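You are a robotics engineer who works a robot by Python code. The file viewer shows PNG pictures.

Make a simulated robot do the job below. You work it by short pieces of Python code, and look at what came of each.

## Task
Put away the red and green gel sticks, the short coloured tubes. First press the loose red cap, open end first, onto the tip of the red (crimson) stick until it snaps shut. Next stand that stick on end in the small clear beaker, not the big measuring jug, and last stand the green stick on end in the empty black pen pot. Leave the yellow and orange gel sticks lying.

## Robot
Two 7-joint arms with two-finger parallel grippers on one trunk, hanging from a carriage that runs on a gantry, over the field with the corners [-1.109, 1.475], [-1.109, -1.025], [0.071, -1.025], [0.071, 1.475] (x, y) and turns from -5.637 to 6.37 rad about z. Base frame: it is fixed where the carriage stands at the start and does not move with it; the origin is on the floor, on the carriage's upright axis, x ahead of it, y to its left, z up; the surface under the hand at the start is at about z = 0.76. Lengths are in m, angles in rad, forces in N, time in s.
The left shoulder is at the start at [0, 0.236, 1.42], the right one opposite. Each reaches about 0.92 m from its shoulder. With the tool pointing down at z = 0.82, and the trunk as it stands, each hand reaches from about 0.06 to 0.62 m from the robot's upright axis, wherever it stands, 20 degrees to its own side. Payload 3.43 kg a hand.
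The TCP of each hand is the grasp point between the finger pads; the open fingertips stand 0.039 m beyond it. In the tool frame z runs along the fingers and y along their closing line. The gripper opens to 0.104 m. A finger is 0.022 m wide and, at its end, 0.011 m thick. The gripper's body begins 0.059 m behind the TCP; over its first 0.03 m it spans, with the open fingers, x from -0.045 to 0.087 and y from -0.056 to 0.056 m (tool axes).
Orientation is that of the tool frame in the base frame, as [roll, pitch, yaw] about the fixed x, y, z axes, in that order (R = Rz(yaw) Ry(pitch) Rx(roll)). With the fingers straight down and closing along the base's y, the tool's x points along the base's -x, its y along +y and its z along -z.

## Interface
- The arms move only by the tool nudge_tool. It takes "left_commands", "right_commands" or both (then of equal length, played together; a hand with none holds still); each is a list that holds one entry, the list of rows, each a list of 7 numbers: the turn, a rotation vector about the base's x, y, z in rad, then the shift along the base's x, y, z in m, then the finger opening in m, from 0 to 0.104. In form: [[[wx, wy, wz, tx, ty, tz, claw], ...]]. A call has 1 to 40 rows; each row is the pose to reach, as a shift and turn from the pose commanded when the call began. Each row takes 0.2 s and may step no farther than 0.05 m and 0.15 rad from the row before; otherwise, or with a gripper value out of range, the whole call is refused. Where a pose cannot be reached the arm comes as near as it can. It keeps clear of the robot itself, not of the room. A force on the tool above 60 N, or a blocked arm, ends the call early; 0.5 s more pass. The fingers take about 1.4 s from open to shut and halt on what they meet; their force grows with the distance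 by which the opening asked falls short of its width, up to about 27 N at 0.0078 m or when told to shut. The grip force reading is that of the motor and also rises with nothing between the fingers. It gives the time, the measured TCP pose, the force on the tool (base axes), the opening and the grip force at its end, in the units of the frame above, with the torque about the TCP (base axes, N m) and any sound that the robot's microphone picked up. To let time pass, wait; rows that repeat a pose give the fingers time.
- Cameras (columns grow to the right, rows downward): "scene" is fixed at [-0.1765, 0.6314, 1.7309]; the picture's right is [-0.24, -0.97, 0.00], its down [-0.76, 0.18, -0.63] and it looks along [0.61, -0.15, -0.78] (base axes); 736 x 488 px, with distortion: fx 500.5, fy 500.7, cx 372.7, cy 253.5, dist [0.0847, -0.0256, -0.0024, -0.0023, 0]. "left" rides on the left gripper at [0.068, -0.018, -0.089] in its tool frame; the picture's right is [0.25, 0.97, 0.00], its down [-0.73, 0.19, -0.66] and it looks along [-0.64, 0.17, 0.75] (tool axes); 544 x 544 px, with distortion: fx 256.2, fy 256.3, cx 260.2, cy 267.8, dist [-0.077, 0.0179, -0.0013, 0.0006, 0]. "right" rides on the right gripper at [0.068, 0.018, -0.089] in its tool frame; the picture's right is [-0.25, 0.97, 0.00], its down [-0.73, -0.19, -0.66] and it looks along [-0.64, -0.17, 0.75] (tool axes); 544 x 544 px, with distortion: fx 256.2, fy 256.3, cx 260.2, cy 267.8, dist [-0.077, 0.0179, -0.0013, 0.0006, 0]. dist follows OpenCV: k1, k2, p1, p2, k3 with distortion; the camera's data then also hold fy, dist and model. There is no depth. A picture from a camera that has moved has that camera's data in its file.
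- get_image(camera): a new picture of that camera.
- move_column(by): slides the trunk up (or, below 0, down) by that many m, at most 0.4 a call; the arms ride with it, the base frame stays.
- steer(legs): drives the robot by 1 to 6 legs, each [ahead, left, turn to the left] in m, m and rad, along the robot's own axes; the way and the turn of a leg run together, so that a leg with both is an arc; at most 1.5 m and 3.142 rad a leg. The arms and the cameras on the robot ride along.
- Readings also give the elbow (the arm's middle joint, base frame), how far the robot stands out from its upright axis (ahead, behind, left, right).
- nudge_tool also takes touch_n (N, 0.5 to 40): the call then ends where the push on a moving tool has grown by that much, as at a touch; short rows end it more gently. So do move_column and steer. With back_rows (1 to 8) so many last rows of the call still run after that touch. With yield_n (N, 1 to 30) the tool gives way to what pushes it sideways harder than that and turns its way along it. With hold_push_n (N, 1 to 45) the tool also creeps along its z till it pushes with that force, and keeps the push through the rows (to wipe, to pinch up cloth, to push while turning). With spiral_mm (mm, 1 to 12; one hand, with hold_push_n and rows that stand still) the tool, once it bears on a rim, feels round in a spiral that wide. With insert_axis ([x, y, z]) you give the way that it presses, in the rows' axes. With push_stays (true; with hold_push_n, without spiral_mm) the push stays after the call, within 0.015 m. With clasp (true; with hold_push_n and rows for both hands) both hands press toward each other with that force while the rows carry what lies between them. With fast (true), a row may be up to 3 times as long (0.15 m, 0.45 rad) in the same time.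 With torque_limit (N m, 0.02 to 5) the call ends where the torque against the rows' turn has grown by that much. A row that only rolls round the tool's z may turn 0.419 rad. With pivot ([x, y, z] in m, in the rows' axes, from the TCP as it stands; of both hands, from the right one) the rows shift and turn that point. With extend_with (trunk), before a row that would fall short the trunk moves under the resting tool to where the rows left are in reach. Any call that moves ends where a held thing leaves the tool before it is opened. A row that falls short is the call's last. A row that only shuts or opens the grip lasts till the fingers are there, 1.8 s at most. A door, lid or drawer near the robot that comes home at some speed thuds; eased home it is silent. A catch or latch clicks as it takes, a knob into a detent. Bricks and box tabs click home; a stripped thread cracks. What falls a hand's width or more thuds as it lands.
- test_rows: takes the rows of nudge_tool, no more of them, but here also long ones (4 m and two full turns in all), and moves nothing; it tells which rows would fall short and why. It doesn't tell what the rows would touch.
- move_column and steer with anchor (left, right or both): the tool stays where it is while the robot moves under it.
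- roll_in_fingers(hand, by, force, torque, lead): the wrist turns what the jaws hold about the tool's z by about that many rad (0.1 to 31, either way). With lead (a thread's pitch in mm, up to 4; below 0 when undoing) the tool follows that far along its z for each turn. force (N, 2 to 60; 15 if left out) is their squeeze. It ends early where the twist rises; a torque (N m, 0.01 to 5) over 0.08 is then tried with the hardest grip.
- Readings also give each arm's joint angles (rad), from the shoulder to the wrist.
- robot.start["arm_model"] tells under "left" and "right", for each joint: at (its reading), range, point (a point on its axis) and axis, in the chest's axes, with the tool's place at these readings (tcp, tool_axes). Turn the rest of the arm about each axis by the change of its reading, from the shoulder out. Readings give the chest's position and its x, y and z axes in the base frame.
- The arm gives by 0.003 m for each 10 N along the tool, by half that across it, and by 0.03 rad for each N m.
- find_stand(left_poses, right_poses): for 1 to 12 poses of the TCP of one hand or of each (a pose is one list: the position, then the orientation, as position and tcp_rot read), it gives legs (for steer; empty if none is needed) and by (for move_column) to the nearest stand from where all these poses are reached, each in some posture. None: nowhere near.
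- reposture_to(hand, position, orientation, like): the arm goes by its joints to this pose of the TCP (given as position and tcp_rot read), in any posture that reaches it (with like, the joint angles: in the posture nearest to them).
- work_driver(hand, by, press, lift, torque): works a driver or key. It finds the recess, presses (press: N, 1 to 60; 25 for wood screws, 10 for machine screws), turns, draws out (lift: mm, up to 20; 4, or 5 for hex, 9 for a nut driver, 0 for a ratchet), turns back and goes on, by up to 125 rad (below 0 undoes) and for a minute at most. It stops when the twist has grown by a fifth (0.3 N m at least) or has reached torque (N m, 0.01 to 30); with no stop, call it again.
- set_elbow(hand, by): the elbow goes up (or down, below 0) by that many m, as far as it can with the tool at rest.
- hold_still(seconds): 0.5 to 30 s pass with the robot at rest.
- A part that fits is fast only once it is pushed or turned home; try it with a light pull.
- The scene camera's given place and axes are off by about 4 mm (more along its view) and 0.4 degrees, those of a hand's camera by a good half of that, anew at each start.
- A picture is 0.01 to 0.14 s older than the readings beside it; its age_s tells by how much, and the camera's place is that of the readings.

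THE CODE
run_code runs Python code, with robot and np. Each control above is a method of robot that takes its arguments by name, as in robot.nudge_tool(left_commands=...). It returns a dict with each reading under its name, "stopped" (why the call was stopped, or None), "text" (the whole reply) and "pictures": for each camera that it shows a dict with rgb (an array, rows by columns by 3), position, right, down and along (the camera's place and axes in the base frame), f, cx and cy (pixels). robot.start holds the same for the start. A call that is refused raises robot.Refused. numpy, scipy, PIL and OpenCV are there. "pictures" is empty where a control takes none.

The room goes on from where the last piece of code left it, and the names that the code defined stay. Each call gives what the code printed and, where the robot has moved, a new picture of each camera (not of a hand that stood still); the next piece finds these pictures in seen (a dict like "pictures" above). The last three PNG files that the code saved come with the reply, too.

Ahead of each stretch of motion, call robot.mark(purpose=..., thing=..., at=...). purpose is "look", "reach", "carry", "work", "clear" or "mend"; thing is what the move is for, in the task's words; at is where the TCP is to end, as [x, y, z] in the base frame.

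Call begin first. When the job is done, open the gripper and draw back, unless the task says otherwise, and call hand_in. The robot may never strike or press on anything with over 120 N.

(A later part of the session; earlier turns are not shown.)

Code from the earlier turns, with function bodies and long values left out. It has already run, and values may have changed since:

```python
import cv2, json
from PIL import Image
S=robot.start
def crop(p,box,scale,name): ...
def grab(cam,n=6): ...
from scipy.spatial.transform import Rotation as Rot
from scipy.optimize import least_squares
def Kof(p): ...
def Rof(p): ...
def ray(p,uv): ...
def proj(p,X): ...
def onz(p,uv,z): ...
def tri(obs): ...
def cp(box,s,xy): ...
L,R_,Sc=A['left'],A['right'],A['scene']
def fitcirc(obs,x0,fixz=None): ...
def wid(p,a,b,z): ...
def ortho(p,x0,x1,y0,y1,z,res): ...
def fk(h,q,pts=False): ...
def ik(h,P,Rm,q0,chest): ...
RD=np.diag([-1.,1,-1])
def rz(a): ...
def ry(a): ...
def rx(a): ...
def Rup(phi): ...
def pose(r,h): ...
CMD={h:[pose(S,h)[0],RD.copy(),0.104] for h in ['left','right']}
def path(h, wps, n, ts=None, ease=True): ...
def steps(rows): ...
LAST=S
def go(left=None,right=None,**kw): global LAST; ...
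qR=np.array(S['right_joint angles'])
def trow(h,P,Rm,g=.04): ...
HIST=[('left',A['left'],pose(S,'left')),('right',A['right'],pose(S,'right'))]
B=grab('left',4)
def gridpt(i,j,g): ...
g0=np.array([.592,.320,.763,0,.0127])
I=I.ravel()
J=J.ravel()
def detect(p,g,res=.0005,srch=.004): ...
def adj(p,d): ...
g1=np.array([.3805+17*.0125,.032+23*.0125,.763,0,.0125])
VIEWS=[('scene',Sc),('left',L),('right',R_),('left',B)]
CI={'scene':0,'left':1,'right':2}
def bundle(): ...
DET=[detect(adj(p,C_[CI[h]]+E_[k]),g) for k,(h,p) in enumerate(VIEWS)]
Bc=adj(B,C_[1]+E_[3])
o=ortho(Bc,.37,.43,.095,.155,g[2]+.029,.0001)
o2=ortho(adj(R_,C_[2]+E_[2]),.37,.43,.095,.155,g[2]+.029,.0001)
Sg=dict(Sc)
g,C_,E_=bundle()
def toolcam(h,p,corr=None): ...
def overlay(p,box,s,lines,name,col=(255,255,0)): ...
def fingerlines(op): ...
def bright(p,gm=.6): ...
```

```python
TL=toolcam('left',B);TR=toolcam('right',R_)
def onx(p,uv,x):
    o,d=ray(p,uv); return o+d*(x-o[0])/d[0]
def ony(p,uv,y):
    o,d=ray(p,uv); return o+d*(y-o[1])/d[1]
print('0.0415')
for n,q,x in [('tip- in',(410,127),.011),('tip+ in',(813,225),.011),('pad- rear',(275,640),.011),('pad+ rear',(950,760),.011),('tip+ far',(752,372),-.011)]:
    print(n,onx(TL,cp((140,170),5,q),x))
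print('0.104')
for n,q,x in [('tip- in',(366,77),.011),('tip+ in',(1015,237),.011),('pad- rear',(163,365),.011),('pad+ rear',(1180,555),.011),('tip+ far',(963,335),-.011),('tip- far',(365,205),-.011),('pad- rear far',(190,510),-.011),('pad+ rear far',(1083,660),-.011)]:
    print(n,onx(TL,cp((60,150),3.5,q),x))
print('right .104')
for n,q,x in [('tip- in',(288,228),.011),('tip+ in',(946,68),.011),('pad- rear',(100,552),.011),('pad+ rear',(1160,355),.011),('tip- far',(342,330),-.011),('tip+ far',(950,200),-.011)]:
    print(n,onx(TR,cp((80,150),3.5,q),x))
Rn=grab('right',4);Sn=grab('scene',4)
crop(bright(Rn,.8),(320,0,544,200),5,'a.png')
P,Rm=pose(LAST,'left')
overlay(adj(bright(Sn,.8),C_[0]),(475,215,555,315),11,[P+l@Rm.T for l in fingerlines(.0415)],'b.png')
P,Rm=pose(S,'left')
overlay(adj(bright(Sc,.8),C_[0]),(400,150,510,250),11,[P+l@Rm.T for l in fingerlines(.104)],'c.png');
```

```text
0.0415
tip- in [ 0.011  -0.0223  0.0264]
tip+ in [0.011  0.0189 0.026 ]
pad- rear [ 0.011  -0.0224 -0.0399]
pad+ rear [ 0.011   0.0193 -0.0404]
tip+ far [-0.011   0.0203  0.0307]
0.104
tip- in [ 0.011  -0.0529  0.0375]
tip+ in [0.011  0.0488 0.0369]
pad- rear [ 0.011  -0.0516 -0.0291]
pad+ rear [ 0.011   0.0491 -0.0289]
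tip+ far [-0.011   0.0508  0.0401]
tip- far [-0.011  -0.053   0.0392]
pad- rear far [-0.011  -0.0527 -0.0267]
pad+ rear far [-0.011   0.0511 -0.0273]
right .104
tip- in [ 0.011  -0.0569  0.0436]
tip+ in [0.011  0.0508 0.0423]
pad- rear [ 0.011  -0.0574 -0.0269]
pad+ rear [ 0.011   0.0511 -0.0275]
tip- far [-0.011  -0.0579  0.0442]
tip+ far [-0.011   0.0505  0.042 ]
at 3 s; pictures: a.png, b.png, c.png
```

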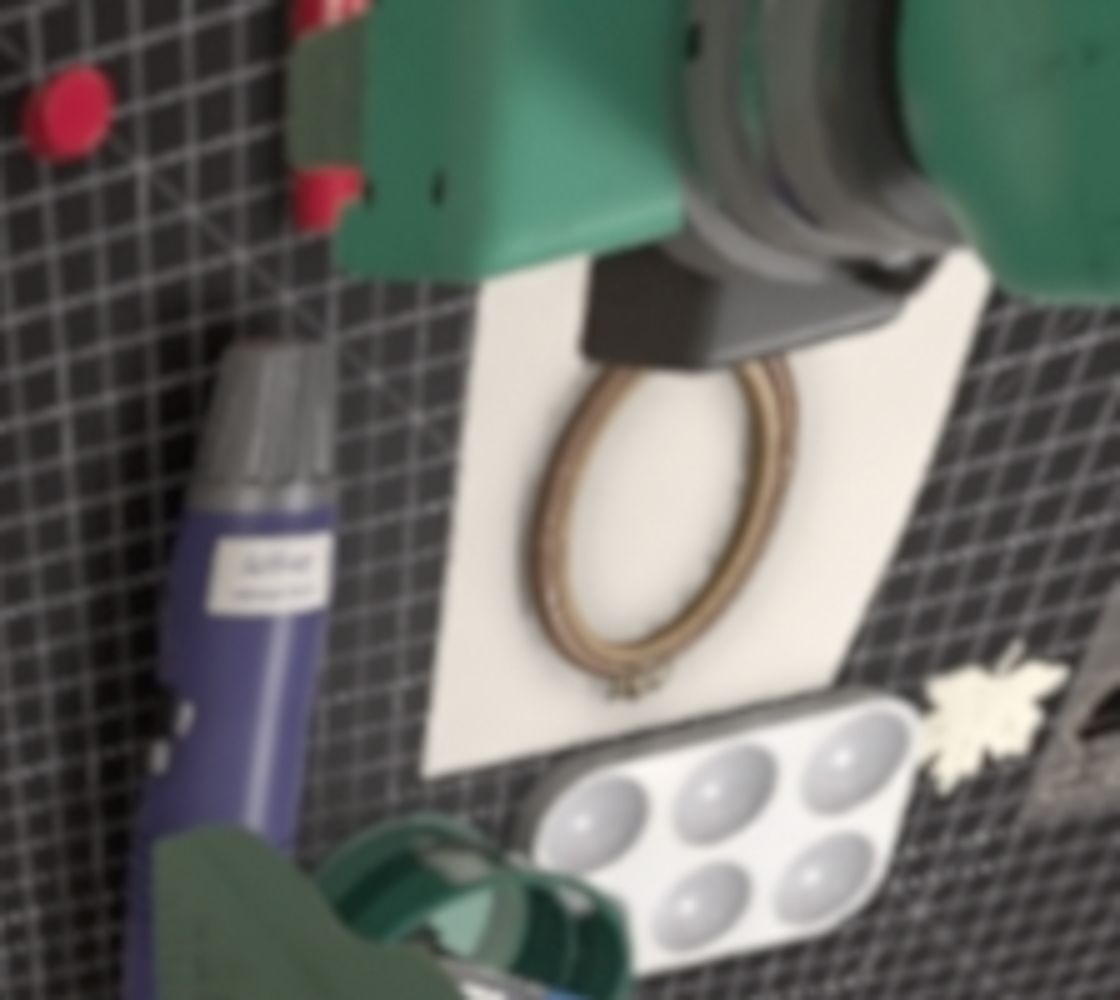

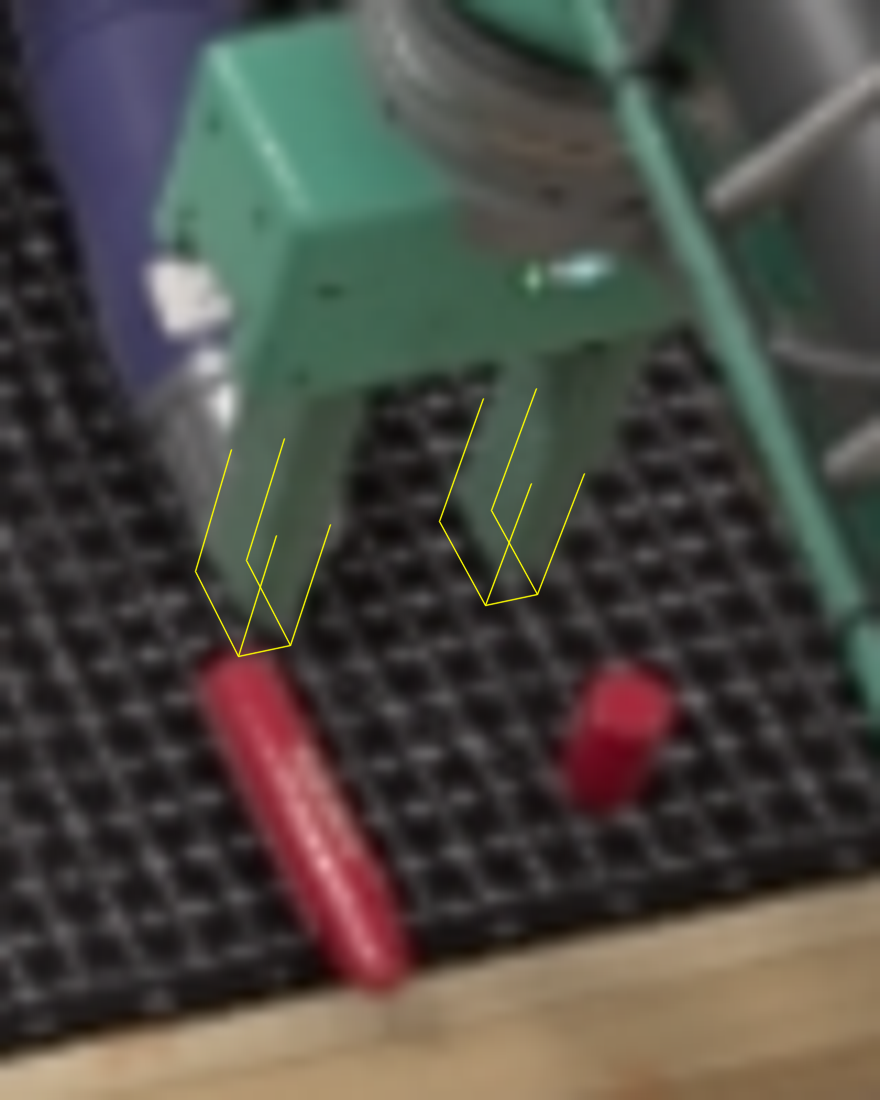

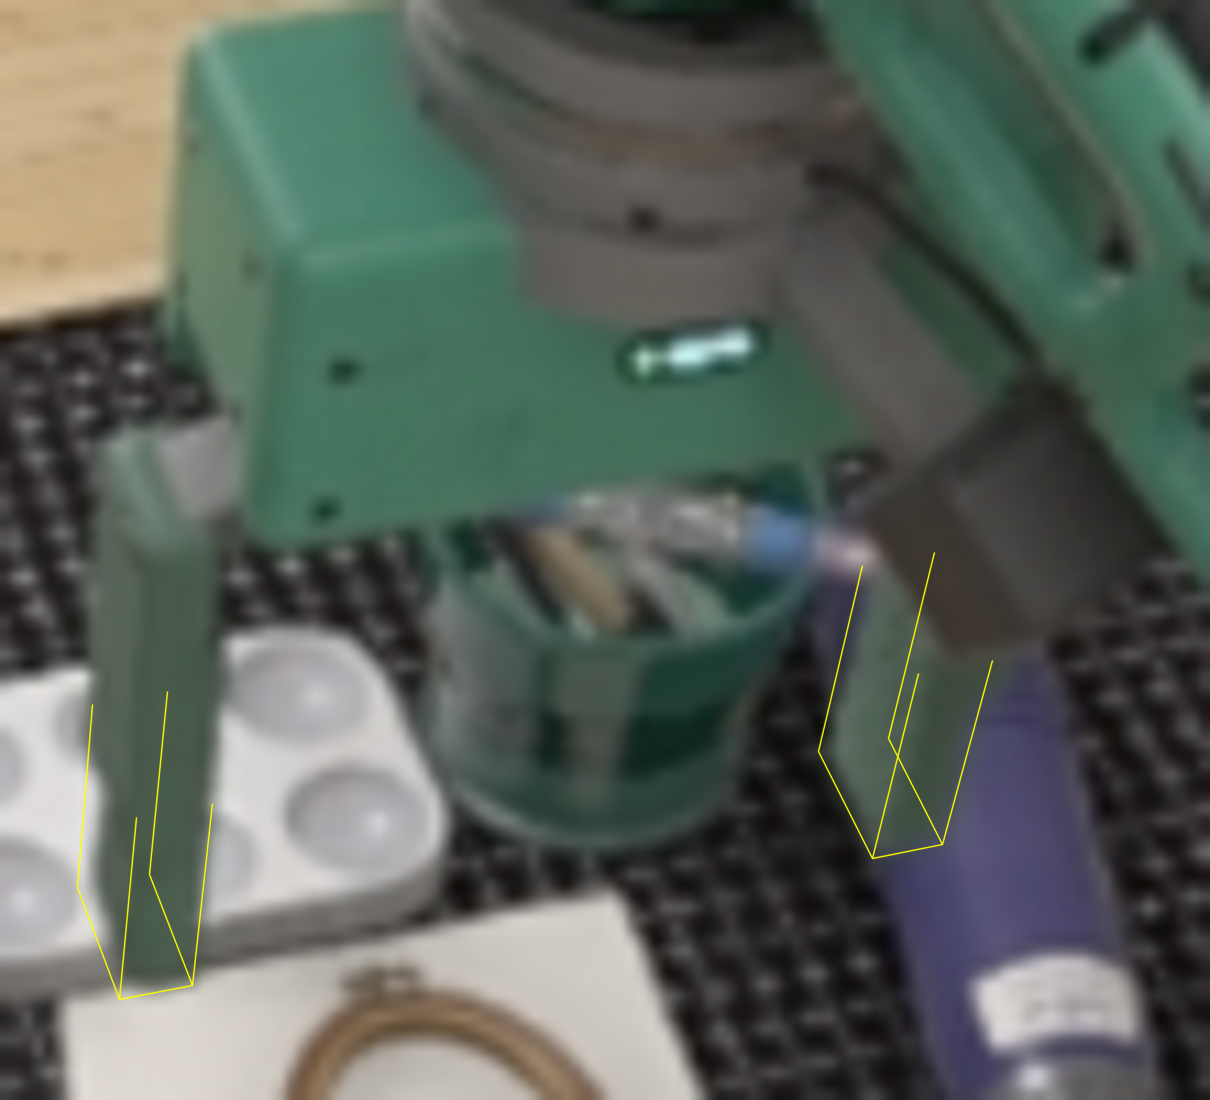

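```python
def tipz(op): return .039-.182*(.104-op)
def fingerlines(op):
    ls=[];t=tipz(op)
    for s in(-1,1):
        for y in (op/2,op/2+.011):
            ls.append(np.array([[.011,s*y,t-.03],[.011,s*y,t],[-.011,s*y,t],[-.011,s*y,t-.03]]))
        ls.append(np.array([[.011,s*op/2,t],[.011,s*(op/2+.011),t]]))
    return ls
MO={'left':np.array([.0007,.0012,-.0008]),'right':np.array([-.0026,.0025,.001])}
TC={'left':TL,'right':TR}
def bundle():
    n=len(VIEWS)
    def un(x): return x[:5],x[5:23].reshape(3,6),x[23:].reshape(n,6)
    def f(x):
        g,c,e=un(x);res=[]
        for k,((h,p),d) in enumerate(zip(VIEWS,DET)):
            if len(d)==0: continue
            rr=(proj(adj(p,c[CI[h]]+e[k]),gridpt(d[:,0],d[:,1],g))-d[:,2:]).ravel()/.4
            res.append(np.sign(rr)*np.sqrt(np.log1p(rr**2)))
        res+= [c[0]/np.r_[.004,.004,.01,[.007]*3],c[1][3:]/.004,c[2][3:]/.004,(e/np.r_[[.0006]*3,[.002]*3]).ravel(),[(g[4]-.0127)/1e-5]]
        for h in MO:
            T=TC[h];Ta=adj(T,c[CI[h]]);F=np.array([0,0,.02])
            res.append((Rof(Ta).T@(F-Ta['position'])-Rof(T).T@(F-T['position']-MO[h]))/np.array([.0004,.0006,.001]))
        return np.concatenate(res)
    r=least_squares(f,np.r_[g,np.zeros(18+6*n)],x_scale=.001)
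    gg,c,e=un(r.x);sd=np.sqrt(np.diag(np.linalg.inv(r.jac.T@r.jac)))
    print('grid',gg,sd[:5]);print(c);print(e)
    return gg,c,e
VIEWS.append(('right',Rn));DET.append(detect(adj(Rn,C_[2]),g))
print(Rn['position'],Rn['along'])
g,C_,E_=bundle()
def V(k): return adj(VIEWS[k][1],C_[CI[VIEWS[k][0]]]+E_[k])
def tcp_from(h,p):
    Ta=adj(TC[h],C_[CI[h]]);Rm=Rof(p)@Rof(Ta).T;return p['position']-Rm@Ta['position'],Rm
Bc=V(3);P,Rm=tcp_from('left',Bc);print('left tcp by grid',P,Rot.from_matrix(Rm@RD.T).as_rotvec())
T,Rt=fk('left',LAST['left_joint angles']);print('fk',T+LAST['chest position'],Rot.from_matrix(Rt@RD.T).as_rotvec())
def redness(im): 
    im=im.astype(float);return im[...,0]-im[...,1]
o=ortho(Bc,.345,.455,.170,.215,g[2]+.008,.0001);Image.fromarray(o).save('a.png')
rr=redness(o)
for x in [.435,.425,.41,.395,.385,.38,.372,.361]:
    row=rr[int((.455-x)/.0001)];k=np.where(row>60)[0]
    if len(k):print(x,'y',.215-(k[0]+k[-1])/2*.0001,'w',(k[-1]-k[0])*.0001)
o=ortho(Bc,.37,.43,.095,.155,g[2]+.029,.0001);o2=ortho(V(2),.37,.43,.095,.155,g[2]+.029,.0001);o3=ortho(Bc,.37,.43,.095,.155,g[2],.0001);Image.fromarray(np.hstack([o,o2,o3])).save('b.png')
```

```text
[0.41   0.0276 1.2089] [ 0.6362 -0.1675 -0.7531]
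grid [0.5958 0.3248 0.7602 0.0016 0.0127] [0.0008 0.0006 0.0007 0.0019 0.    ]
[[-0.0031  0.0019  0.0138  0.0004 -0.0038 -0.0013]
 [ 0.001   0.0003 -0.0005  0.0002  0.0043  0.0003]
 [ 0.0029  0.001   0.0019 -0.0001  0.0004 -0.0032]]
[[-0.0001  0.      0.      0.     -0.0003 -0.0001]
 [ 0.0001  0.0003  0.     -0.0001  0.0006  0.0004]
 [-0.0002  0.0001 -0.0001  0.0001 -0.0002 -0.0005]
 [ 0.0004 -0.0003  0.0001  0.0001  0.0011 -0.0002]
 [-0.0003  0.0001  0.     -0.0005 -0.0004 -0.0005]]
left tcp by grid [0.4129 0.1876 0.8751] [0.0041 0.0052 0.0034]
fk [0.4129 0.1893 0.8753] [0.0036 0.0028 0.0017]
0.435 y 0.19295 w 0.014100000000000001
0.425 y 0.19275 w 0.015300000000000001
0.41 y 0.19275 w 0.015300000000000001
0.395 y 0.1926 w 0.0158
0.385 y 0.19245 w 0.0159
0.38 y 0.1926 w 0.015600000000000001
0.372 y 0.19255 w 0.0131
0.361 y 0.19245 w 0.0061
at 3 s; pictures: a.png, b.png
```

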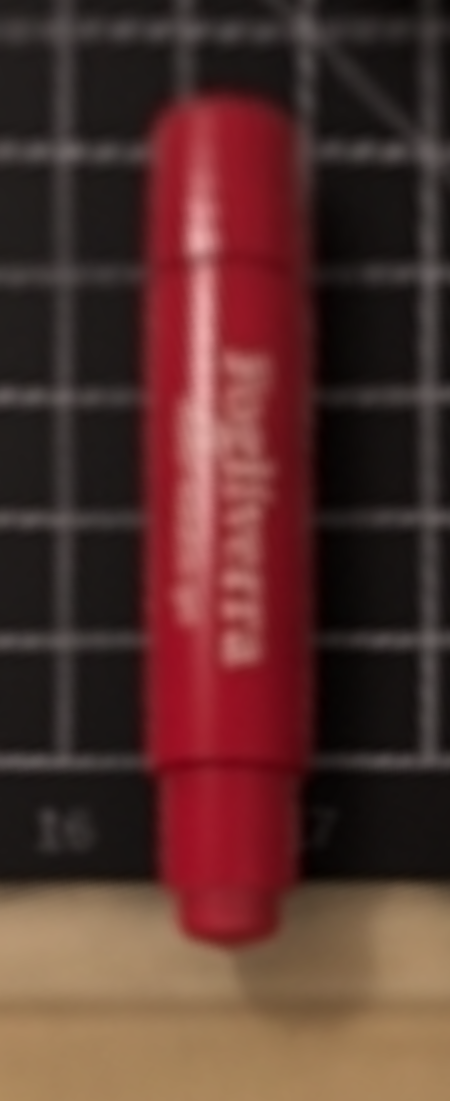

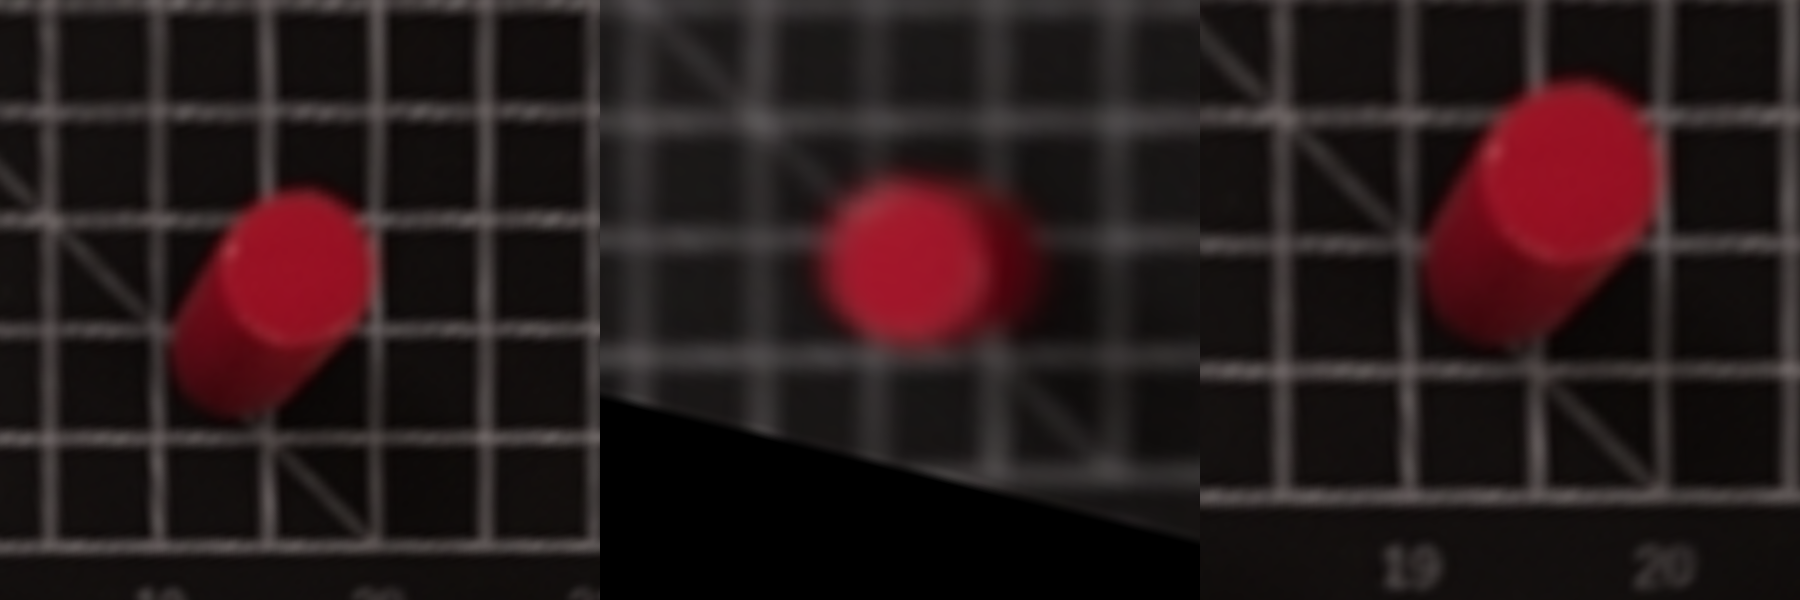

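```python
rows=path('left',[((.4092,.1935,.815),RD,.027),((.4092,.1935,.7868),RD,.027)],7);print(rows)
robot.mark(purpose='reach',thing='red (crimson) gel stick',at=[.410,.1927,.787])
r=go(left=rows)
def addview(h,n=4):
    p=grab(h,n);pc=adj(p,C_[CI[h]]);d=detect(pc,g)
    VIEWS.append((h,p));DET.append(d if len(d)>15 else np.zeros((0,4)))
    if len(d)>15:
        def f(x):
            rr=(proj(adj(pc,x),gridpt(d[:,0],d[:,1],g))-d[:,2:]).ravel()/.4
            return np.r_[np.sign(rr)*np.sqrt(np.log1p(rr**2)),x/np.r_[[.0008]*3,[.003]*3]]
        x=least_squares(f,np.zeros(6),x_scale=.001).x;pc=adj(pc,x);print('grid pts',len(d),x)
    P,Rm=tcp_from(h,pc);print(h,'tcp by camera',P,'vs cmd',P-CMD[h][0],Rot.from_matrix(Rm@CMD[h][1].T).as_rotvec())
    return pc,P,Rm
pc,P,Rm=addview('left')
overlay(bright(pc,.8),(190,70,370,280),5,[P+l@Rm.T for l in fingerlines(r['left_opening'])],'a.png');
```

```text
[[ 0.      0.      0.     -0.0006  0.001  -0.0079  0.0388]
 [ 0.      0.      0.     -0.0015  0.0023 -0.0205  0.0342]
 [ 0.      0.      0.     -0.0023  0.0036 -0.0359  0.0299]
 [ 0.      0.      0.     -0.0027  0.0044 -0.0522  0.0273]
 [ 0.      0.      0.     -0.0028  0.0045 -0.0676  0.027 ]
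 [ 0.      0.      0.     -0.0028  0.0045 -0.0802  0.027 ]
 [ 0.      0.      0.     -0.0028  0.0045 -0.0882  0.027 ]]
left meas-cmd [0.0013 0.0008 0.0022] [0.0006 0.002  0.0036]
t: 4.4
left_position: [0.4105, 0.1943, 0.789]
left_tcp_rot: [3.141, -0.002, -3.138]
left_contact_force: [-2.4, -0.3, 7.1]
left_wrist_torque: [-0.12, 0.04, -0.06]
left_opening: 0.0273
left_finger_force: 0.0
left_joint angles: [-0.103, -0.204, 0.513, 1.056, 2.651, 1.635, 2.756]
left_elbow: [0.0512, 0.2298, 1.1187]
right_position: [0.4755, 0.0087, 1.12]
right_tcp_rot: [3.141, 0.0, -3.141]
right_contact_force: [-0.5, 0.2, 0.4]
right_wrist_torque: [-0.03, 0.01, 0.02]
right_opening: 0.1042
right_finger_force: 0.0
right_joint angles: [-0.475, 0.211, 0.705, 1.143, 1.848, 2.859, 2.323]
right_elbow: [0.1667, -0.1488, 1.1916]
left joints allow a turn about the tool's z of: [5.76, -0.175]
trunk travel left (down, up): [-0.514, 0.126]
robot x, y, heading: [0.0021, 0.0031, 0.003]
stands out: [0.539, 0.103, 0.314, 0.331]
chest position: [0.0001, 0.0013, 1.4183]
chest axes: [[1.0, 0.0001, -0.0002], [-0.0001, 1.0, 0.0002], [0.0002, -0.0002, 1.0]]
grid pts 183 [-0.0001 -0.001  -0.0001  0.0014  0.0023 -0.0001]
left tcp by camera [0.4107 0.1932 0.7894] vs cmd [ 0.0015 -0.0003  0.0026] [0.0014 0.0053 0.0032]
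at 4 s; pictures: scene, left, a.png
```

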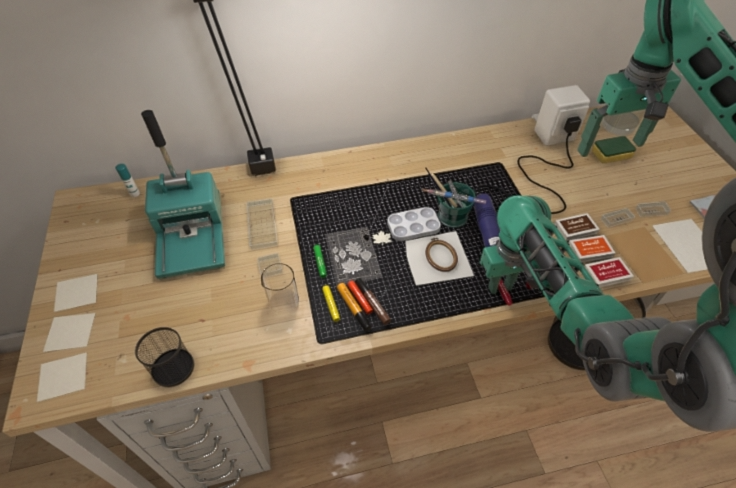

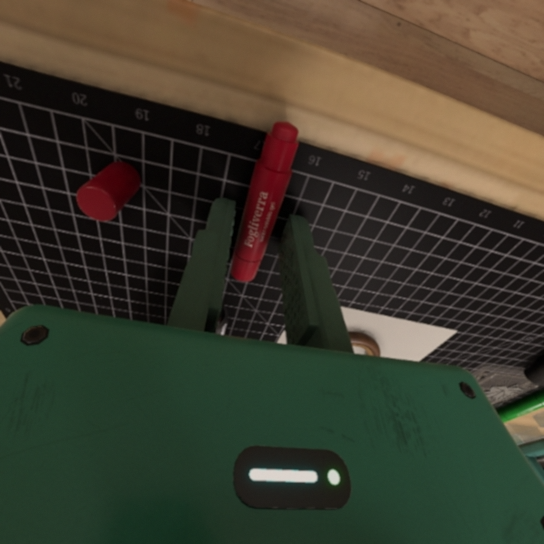

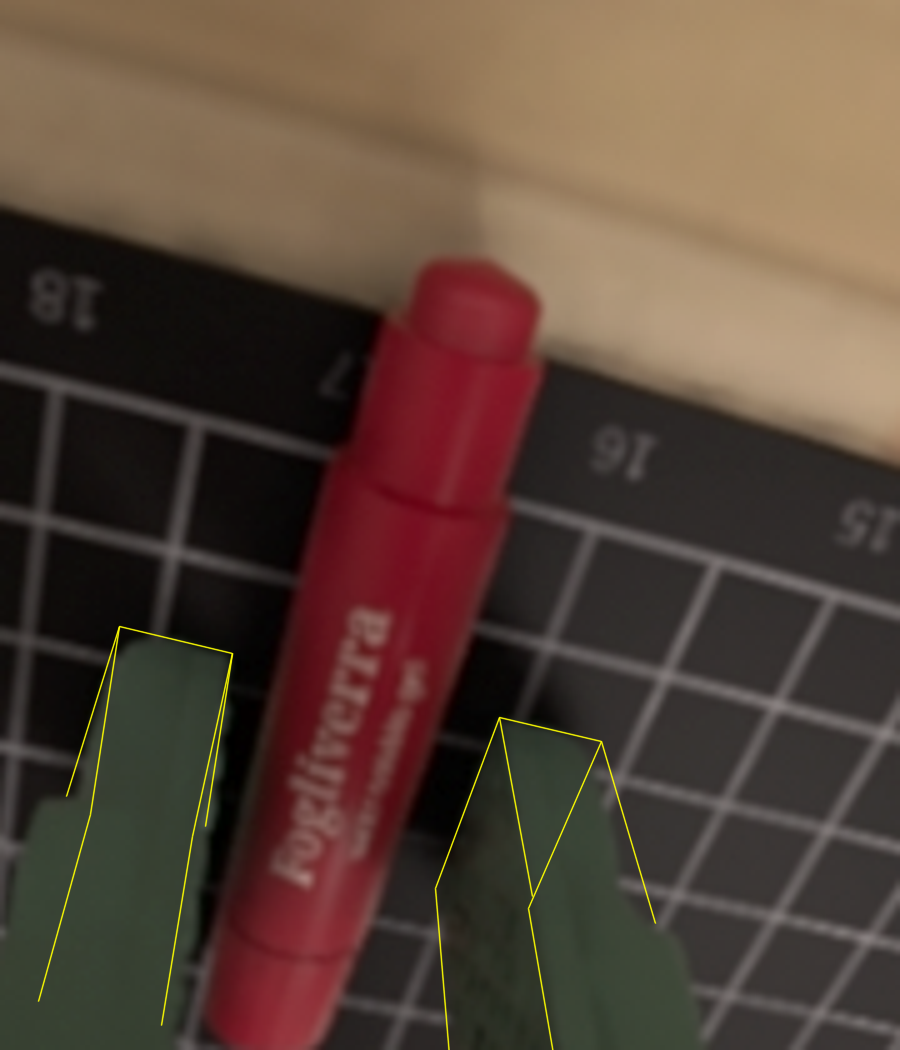

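```python
robot.mark(purpose='reach',thing='red (crimson) gel stick',at=[.410,.193,.788])
r=go(left=[[0,0,0,0,-.0003,.0006,0.0]])
pc,P,Rm=addview('left')
overlay(bright(pc,.8),(190,70,370,300),4.5,[P+l@Rm.T for l in fingerlines(r['left_opening'])],'a.png');
```

```text
left meas-cmd [ 0.002   0.0007 -0.0005] [-0.0006  0.002   0.0004]
t: 5.6
left_position: [0.4112, 0.1939, 0.7869]
left_tcp_rot: [-3.141, -0.002, 3.142]
left_contact_force: [0.1, -0.8, -0.4]
left_wrist_torque: [-0.03, -0.03, 0.0]
left_opening: 0.0159
left_finger_force: 26.7
left_joint angles: [-0.103, -0.204, 0.511, 1.056, 2.653, 1.63, 2.758]
left_elbow: [0.0498, 0.2306, 1.1164]
right_position: [0.4758, 0.0084, 1.1201]
right_tcp_rot: [3.141, 0.0, -3.141]
right_contact_force: [0.2, 0.5, 0.4]
right_wrist_torque: [0.0, 0.0, 0.03]
right_opening: 0.1042
right_finger_force: 0.0
right_joint angles: [-0.475, 0.211, 0.705, 1.143, 1.848, 2.859, 2.321]
right_elbow: [0.1667, -0.1488, 1.1916]
left joints allow a turn about the tool's z of: [5.76, -0.175]
trunk travel left (down, up): [-0.514, 0.126]
robot x, y, heading: [0.0022, 0.0031, 0.003]
stands out: [0.54, 0.103, 0.314, 0.331]
chest position: [0.0003, 0.0011, 1.4181]
chest axes: [[1.0, 0.0, 0.0], [0.0, 1.0, 0.0], [0.0, 0.0, 1.0]]
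grid pts 178 [ 0.0004 -0.0007  0.0009  0.0001 -0.0012 -0.0001]
left tcp by camera [0.4107 0.1931 0.788 ] vs cmd [ 0.0015 -0.0001  0.0006] [-0.0006  0.0019  0.0017]
at 6 s; pictures: scene, left, a.png
```

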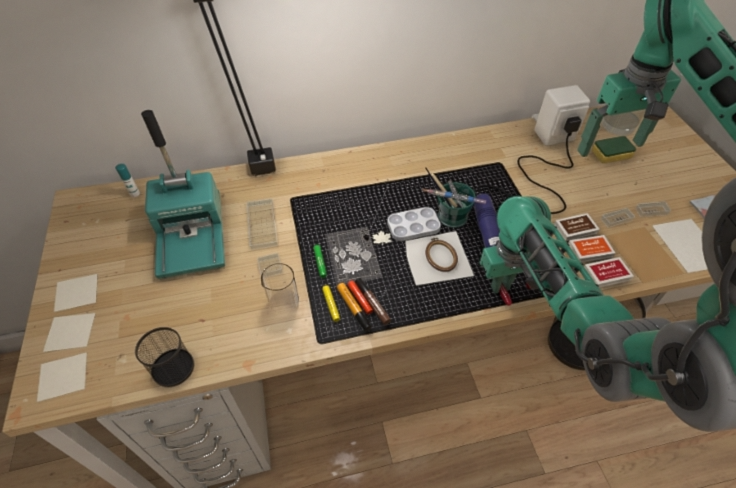

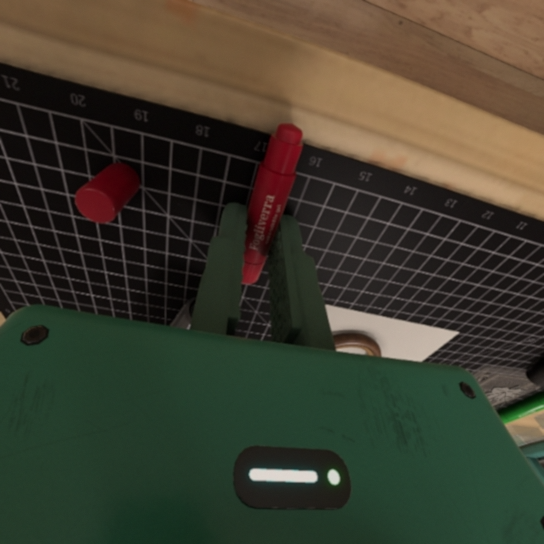

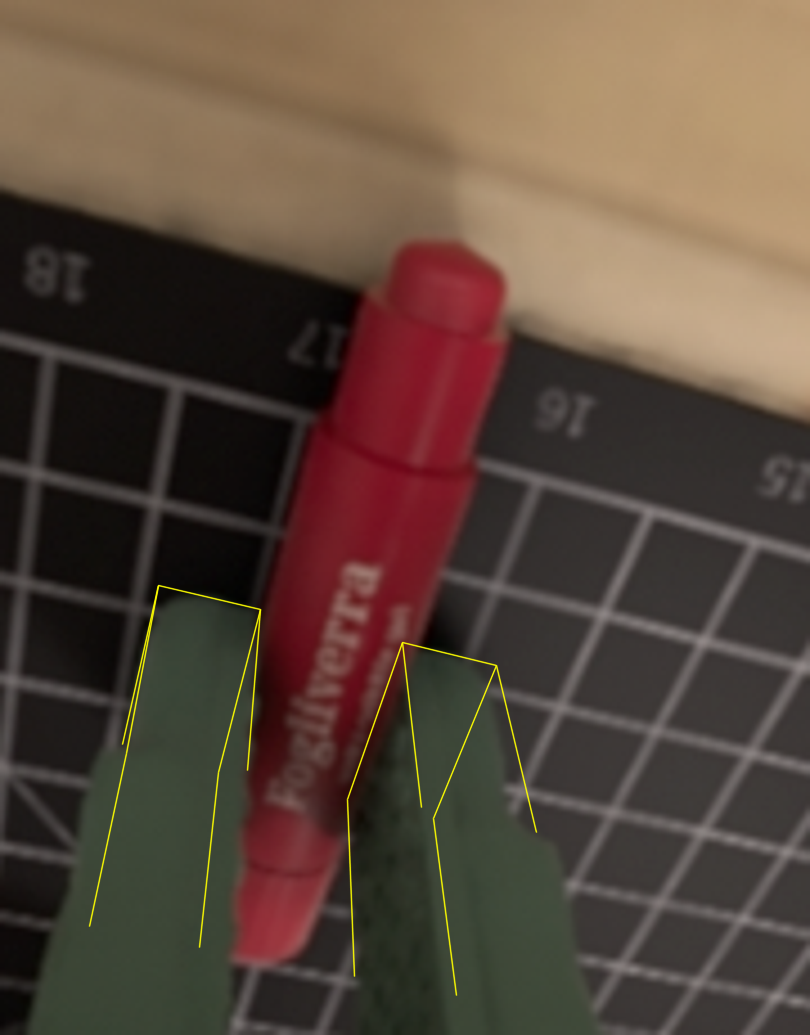

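```python
REFL=(pc,P,Rm)
ch=np.array(LAST['chest position'])
qa,e=ik('left',np.array([.405,.20,.87]),RD,np.array(LAST['left_joint angles']),ch)
RL=Rup(np.radians(45));AX=np.array([.41,.245,.91]);PL=AX-.018*RL[:,2]
s=qa.copy();s[4:]=[2.2,-1.6,1.6]
qb,e=ik('left',PL,RL,s,ch);print(qa,qb,e)
for u in np.linspace(0,1,11):
    T,Rt,Jp=fk('left',qa+(qb-qa)*u,True);print(round(u,1),T+ch,Rt[:,2],Rt[:,0],Jp[3]+ch)
RR=rz(np.radians(45))@RD
t=robot.test_rows(right_commands=[[trow('right',(.4035,.0,.88),RR)]]);print(t['text'])
for Pp in [(.4035,.1247,.88),(.4035,.1247,.795),(.41,.245,1.02),(.41,.245,.97)]: print(ik('right',np.array(Pp),RR,qR,ch))
```

```text
[-0.0912 -0.3571  0.6782  1.2416  2.5314  1.8997  2.6227] [ 0.6125 -0.4328  0.4966  1.0421  2.1663 -1.6995  1.6174] 3.1460412521789973e-06
0.0 [0.405 0.2   0.87 ] [ 0. -0. -1.] [-1. -0. -0.] [0.0303 0.2342 1.125 ]
0.1 [0.4481 0.2677 0.8603] [ 0.2263  0.1819 -0.9569] [-0.9547  0.2363 -0.1809] [0.0256 0.2364 1.1232]
0.2 [0.4856 0.325  0.8669] [ 0.4397  0.3196 -0.8394] [-0.8327  0.4953 -0.2475] [0.0207 0.238  1.1216]
0.3 [0.5153 0.3669 0.8846] [ 0.6295  0.3919 -0.6709] [-0.6578  0.7284 -0.1917] [0.0157 0.2388 1.12  ]
0.4 [0.5357 0.3906 0.9075] [ 0.7876  0.3869 -0.4796] [-0.4557  0.8896 -0.0306] [0.0107 0.239  1.1186]
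0.5 [0.5453 0.3957 0.9296] [ 0.9063  0.3038 -0.2938] [-0.2528  0.9468  0.1993] [0.0057 0.2384 1.1173]
0.6 [0.5429 0.3841 0.9458] [ 0.9787  0.1524 -0.1372] [-0.075   0.8888  0.4522] [0.0008 0.2371 1.116 ]
0.7 [0.5273 0.3593 0.9526] [ 0.9984 -0.0492 -0.0264] [0.0539 0.7275 0.684 ] [-0.0039  0.2352  1.1149]
0.8 [0.4978 0.3264 0.9484] [ 0.9604 -0.2769  0.0312] [0.1147 0.4949 0.8613] [-0.0083  0.2326  1.1139]
0.9 [0.4542 0.2907 0.9336] [ 0.8625 -0.5047  0.0371] [0.0965 0.236  0.9669] [-0.0124  0.2293  1.113 ]
1.0 [0.3973 0.2577 0.91  ] [ 0.7071 -0.7071 -0.    ] [ 0. -0.  1.] [-0.0161  0.2254  1.1123]
every row is in reach
(array([-0.7282,  0.294 ,  0.2742,  0.9622,  2.5536,  1.8542,  2.4964]), np.float64(9.02584641419311e-06))
(array([-0.7282,  0.4732,  0.0929,  0.7014,  2.7033,  1.5059,  2.6461]), np.float64(1.854985092448567e-05))
(array([-0.8641,  0.6784,  0.2391,  0.7812,  2.4253,  2.0986,  2.504 ]), np.float64(1.309788828955711e-05))
(array([-0.8641,  0.7169,  0.1568,  0.6995,  2.5242,  1.9142,  2.6028]), np.float64(1.7988789951588817e-05))
at 6 s; pictures: scene
```

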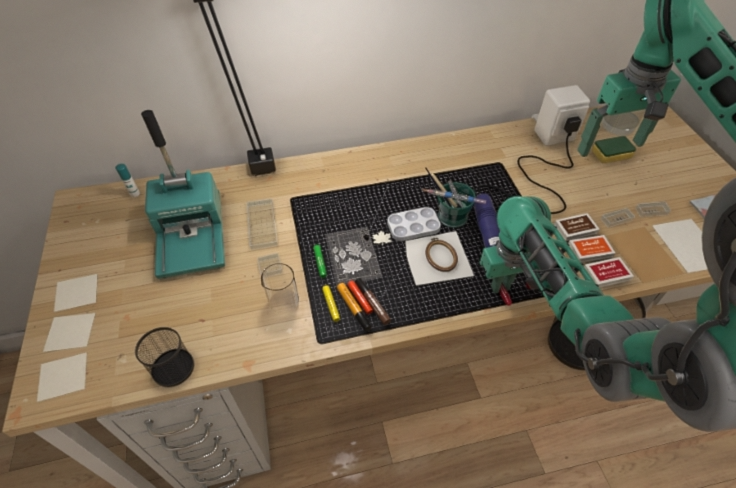

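```python
print('brush tip',tri([(adj(Sn,C_[0]),(422,190)),(V(1),(178,284)),(V(2),(463,213))]))
robot.mark(purpose='carry',thing='red (crimson) gel stick, tip up for capping',at=PL.tolist())
rows=path('left',[((.4092,.1935,.82),RD,0.),((.40,.215,.885),RD,0.)],5);print(steps(rows))
r=go(left=rows)
print(r['left_opening'])
assert r['left_opening']>.012 and not r['stopped']
try:
    r=robot.reposture_to(hand='left',position=PL.tolist(),orientation=Rot.from_matrix(RL).as_euler('xyz').tolist(),like=qb.tolist());LAST=r
    CMD['left']=[PL.copy(),RL.copy(),0.];print(r['text'])
    pc,P,Rm=addview('left')
    a=overlay(bright(pc,.8),(190,70,370,300),4,[],None);b=overlay(bright(REFL[0],.8),(190,70,370,300),4,[],None)
    Image.fromarray(np.hstack([a,b])).save('a.png')
except robot.Refused as ex: print('refused',ex)
```

```text
brush tip (array([0.6869, 0.3022, 0.8434]), [0.0019, 0.0014, 0.0008])
(np.float64(0.02572011962083011), np.float64(0.0))
left meas-cmd [ 0.0003 -0.0004 -0.001 ] [-0.0006  0.002   0.0004]
t: 7.1
left_position: [0.4003, 0.2146, 0.884]
left_tcp_rot: [-3.141, -0.002, 3.142]
left_contact_force: [-0.3, 0.5, -0.5]
left_wrist_torque: [0.0, 0.0, -0.01]
left_opening: 0.0159
left_finger_force: 26.8
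left_joint angles: [-0.052, -0.393, 0.705, 1.286, 2.505, 1.953, 2.559]
left_elbow: [0.0222, 0.2367, 1.124]
right_position: [0.4758, 0.0083, 1.1201]
right_tcp_rot: [3.141, 0.0, -3.141]
right_contact_force: [-0.1, -0.3, 0.4]
right_wrist_torque: [0.0, 0.04, -0.01]
right_opening: 0.1042
right_finger_force: 0.1
right_joint angles: [-0.473, 0.211, 0.705, 1.143, 1.848, 2.859, 2.321]
right_elbow: [0.1667, -0.1488, 1.1916]
left joints allow a turn about the tool's z of: [5.585, -0.349]
trunk travel left (down, up): [-0.514, 0.126]
robot x, y, heading: [0.0022, 0.0031, 0.003]
stands out: [0.54, 0.132, 0.31, 0.331]
chest position: [0.0003, 0.0011, 1.4181]
chest axes: [[1.0, 0.0, 0.0], [0.0, 1.0, -0.0001], [0.0, 0.0001, 1.0]]
0.0159
refused it found no way there; nothing moved
at 7 s; pictures: scene, left
```

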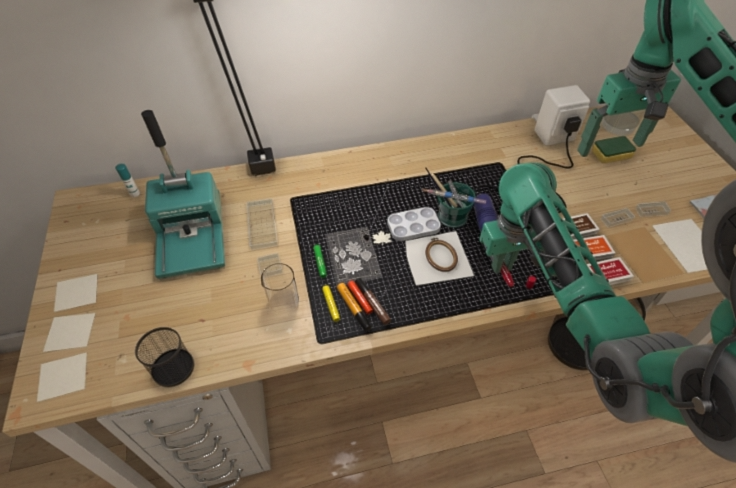

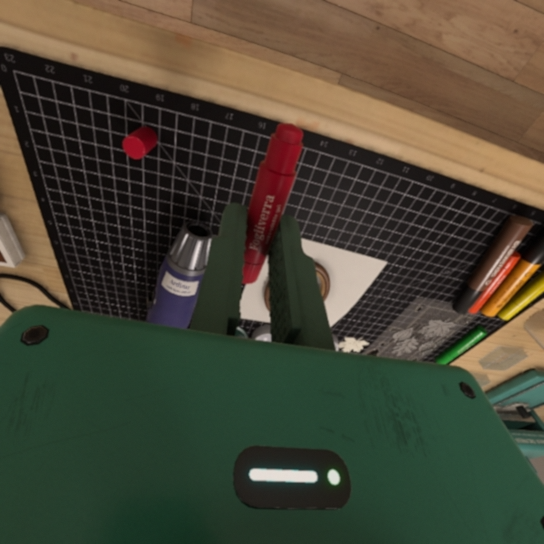

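```python
pc,P,Rm=addview('left')
qa=np.array(LAST['left_joint angles'])
def jpath(h,qa,qb,n,Pend,Rend,gr,bulge=1.):
    P0_,R0,_=CMD[h];rows=[]
    Ta,Ra=fk(h,qa);Tb,Rb=fk(h,qb)
    ea=Rot.from_matrix(R0@Ra.T).as_rotvec();eb=Rot.from_matrix(Rend@Rb.T).as_rotvec()
    u=np.arange(1,n+1)/n;u=.5*u+.5*(u*u*(3-2*u))
    for w in u:
        q=qa+(qb-qa)*w;T,Rt=fk(h,q);lin=Ta+(Tb-Ta)*w;Tg=lin+(T-lin)*bulge
        if bulge!=1:
            x=least_squares(lambda x:np.r_[fk(h,np.r_[x,q[4:]])[0]-Tg,1e-3*(x-q[:4])],q[:4]).x
            T,Rt=fk(h,np.r_[x,q[4:]])
        Pp=T+(P0_-Ta)*(1-w)+(Pend-Tb)*w;Rt=Rot.from_rotvec(ea*(1-w)+eb*w).as_matrix()@Rt
        rows.append(np.r_[Rot.from_matrix(Rt@R0.T).as_rotvec(),Pp-P0_,gr])
    return np.array(rows)
for b in [1.,.7,.5]:
    rows=jpath('left',qa,qb,28,PL,RL,0.,b);print(b,steps(rows),robot.test_rows(left_commands=[rows.tolist()])['text'])
```

```text
grid pts 336 [ 0.0014 -0.0004  0.0001 -0.0005  0.0004 -0.001 ]
left tcp by camera [0.4004 0.2146 0.885 ] vs cmd [ 0.0004 -0.0004 -0.    ] [-0.0013  0.0022  0.0025]
1.0 (np.float64(0.023900410739974978), np.float64(0.16863773990081193)) left hand would fall short: row 23, 24, 25, 26, 27, 28 (row 23: joint 5 at its end (1 is at the shoulder); short by 0.019 m and 5.428 rad; another posture of the arm reaches the last pose; with extend_with the robot looks for a place from which the rows are in reach)
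0.7 (np.float64(0.01711447826275246), np.float64(0.162872142124376)) left hand would fall short: row 23, 24, 25, 26, 27, 28 (row 23: joint 5 at its end (1 is at the shoulder); short by 0.014 m and 5.445 rad; another posture of the arm reaches the last pose; with extend_with the robot looks for a place from which the rows are in reach)
0.5 (np.float64(0.012598049386091643), np.float64(0.15921304847834927)) left hand would fall short: row 23, 24, 25, 26, 27, 28 (row 23: joint 5 at its end (1 is at the shoulder); short by 0.009 m and 5.515 rad; another posture of the arm reaches the last pose; with extend_with the robot looks for a place from which the rows are in reach)
at 7 s; pictures: scene
```

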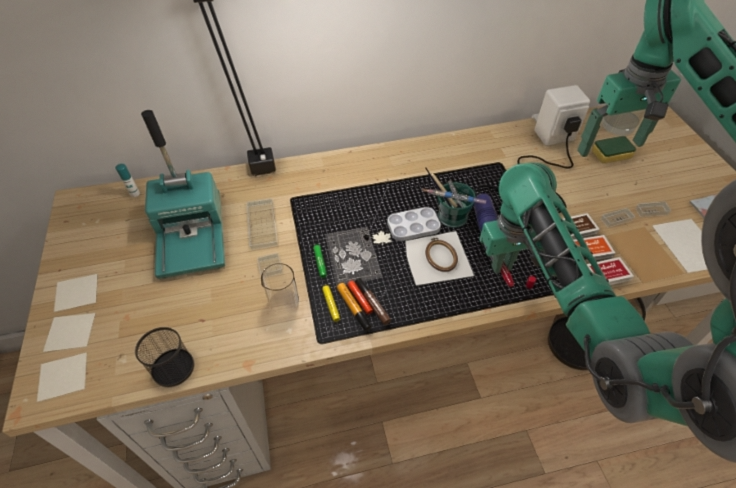

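```python
def unwrap(rows):
    rows=rows.copy()
    for k in range(1,len(rows)):
        v=rows[k,:3];n=np.linalg.norm(v)
        if n>1e-6:
            alt=v*(1-2*np.pi/n)
            if np.linalg.norm(alt-rows[k-1,:3])<np.linalg.norm(v-rows[k-1,:3]): rows[k,:3]=alt
    return rows
print(rows[20:24])
rowsR=path('right',[((.42,.03,.97),rz(np.radians(35))@RD,.06),((.4035,.1247,.86),RR,.036)],32)
for b in [.7,.5]:
    rows=unwrap(jpath('left',qa,qb,32,PL,RL,0.,b));print(b,steps(rows),np.linalg.norm(np.diff(rows[:,:3],axis=0),axis=1).max(),robot.test_rows(left_commands=[rows.tolist()],right_commands=[rowsR.tolist()])['text'])
```

```text
[[ 1.8932 -0.8629 -2.0885  0.0481  0.0758  0.0431  0.    ]
 [ 1.9939 -0.885  -2.1711  0.0411  0.0695  0.0412  0.    ]
 [-2.0137  0.8744  2.1628  0.0335  0.0636  0.0388  0.    ]
 [-1.9539  0.8339  2.0688  0.0257  0.0581  0.036   0.    ]]
0.7 (np.float64(0.014973153660390733), np.float64(0.14250638439279711)) 0.14310834606371386 every row is in reach
0.5 (np.float64(0.011028121461700789), np.float64(0.1393853749979795)) 0.13976964326602237 every row is in reach
at 7 s; pictures: scene
```

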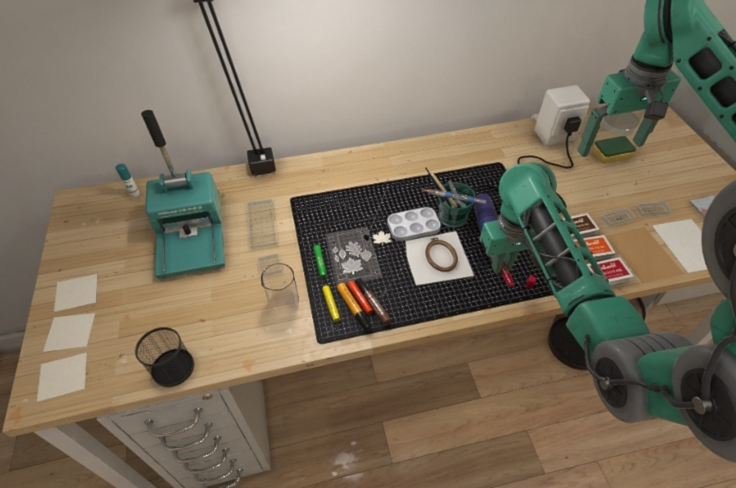

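```python
rows=unwrap(jpath('left',qa,qb,31,PL,RL,0.,.5));print(steps(rows))
t=robot.test_rows(left_commands=[rows.tolist()])['text'];print(t);assert t.startswith('every')
robot.mark(purpose='carry',thing='red (crimson) gel stick, tip up for capping',at=PL.tolist())
r=go(left=rows)
pcL,P,Rm=addview('left')
a=overlay(bright(pcL,.8),(190,70,370,300),4,[],None);b=overlay(bright(REFL[0],.8),(190,70,370,300),4,[],None)
Image.fromarray(np.hstack([a,b])).save('a.png')
if not r['stopped'] and np.linalg.norm(P-PL)<.006 and Rot.from_matrix(Rm@RL.T).magnitude()<.03 and r['left_opening']>.012:
    rowsR=path('right',[((.4035,.1247,.86),RR,.032)],11);print(steps(rowsR))
    t=robot.test_rows(right_commands=[rowsR.tolist()])['text'];print(t);assert t.startswith('every')
    robot.mark(purpose='reach',thing='loose red cap',at=[.4035,.1247,.795])
    r=go(right=rowsR)
    pcR,P,Rm=addview('right')
```

```text
(np.float64(0.011375024818301285), np.float64(0.14387948747636037))
every row is in reach
left meas-cmd [-0.0002  0.003  -0.0003] [-0.0004  0.0018  0.0048]
t: 13.9
left_position: [0.3971, 0.2607, 0.9097]
left_tcp_rot: [2.151, -1.569, 0.21]
left_contact_force: [-0.2, 0.7, 0.3]
left_wrist_torque: [-0.01, -0.01, -0.01]
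left_opening: 0.0159
left_finger_force: 26.6
left_joint angles: [0.618, -0.389, 0.414, 1.087, 2.164, -1.702, 1.625]
left_elbow: [-0.0159, 0.2259, 1.1105]
right_position: [0.4759, 0.0084, 1.1201]
right_tcp_rot: [3.141, 0.0, -3.141]
right_contact_force: [-0.4, 0.0, 0.1]
right_wrist_torque: [0.0, 0.03, -0.04]
right_opening: 0.1042
right_finger_force: 0.1
right_joint angles: [-0.475, 0.215, 0.688, 1.155, 1.859, 2.847, 2.334]
right_elbow: [0.1631, -0.154, 1.1964]
left joints allow a turn about the tool's z of: [4.538, -1.396]
trunk travel left (down, up): [-0.514, 0.126]
robot x, y, heading: [0.0022, 0.0031, 0.003]
stands out: [0.54, 0.136, 0.476, 0.331]
chest position: [0.0004, -0.0002, 1.4204]
chest axes: [[1.0, 0.0, 0.0], [0.0, 1.0, 0.0], [0.0, 0.0, 1.0]]
left tcp by camera [0.3971 0.2577 0.9096] vs cmd [-0.0002 -0.     -0.0004] [-0.0005  0.0005  0.0014]
(np.float64(0.03467296722485842), np.float64(0.09264275856754271))
every row is in reach
right meas-cmd [ 0.0019  0.0025 -0.0002] [-0.0047  0.001  -0.0038]
t: 16.7
left_position: [0.3974, 0.258, 0.9098]
left_tcp_rot: [1.883, -1.569, 0.477]
left_contact_force: [-0.2, 0.1, -0.6]
left_wrist_torque: [0.02, -0.02, -0.02]
left_opening: 0.0159
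left_finger_force: 26.6
left_joint angles: [0.618, -0.393, 0.415, 1.091, 2.164, -1.7, 1.627]
left_elbow: [-0.0161, 0.2267, 1.1099]
right_position: [0.4054, 0.1272, 0.8598]
right_tcp_rot: [-3.139, -0.004, -2.36]
right_contact_force: [0.1, -0.1, 0.1]
right_wrist_torque: [0.03, -0.02, 0.0]
right_opening: 0.0316
right_finger_force: 0.1
right_joint angles: [-0.731, 0.407, 0.077, 0.995, 2.583, 1.785, 2.536]
right_elbow: [0.1277, -0.1199, 1.1457]
right joints allow a turn about the tool's z of: [0.349, -5.585]
trunk travel left (down, up): [-0.514, 0.126]
robot x, y, heading: [0.0022, 0.0031, 0.003]
stands out: [0.461, 0.136, 0.475, 0.336]
chest position: [0.0004, -0.0002, 1.4204]
chest axes: [[1.0, 0.0, 0.0], [0.0, 1.0, -0.0001], [0.0, 0.0001, 1.0]]
grid pts 244 [ 0.0005 -0.0001  0.0009 -0.0007  0.0004 -0.0004]
right tcp by camera [0.4069 0.1263 0.8591] vs cmd [ 0.0034  0.0016 -0.0009] [-0.0039  0.0006 -0.0026]
at 17 s; pictures: scene, right, left, a.png
```

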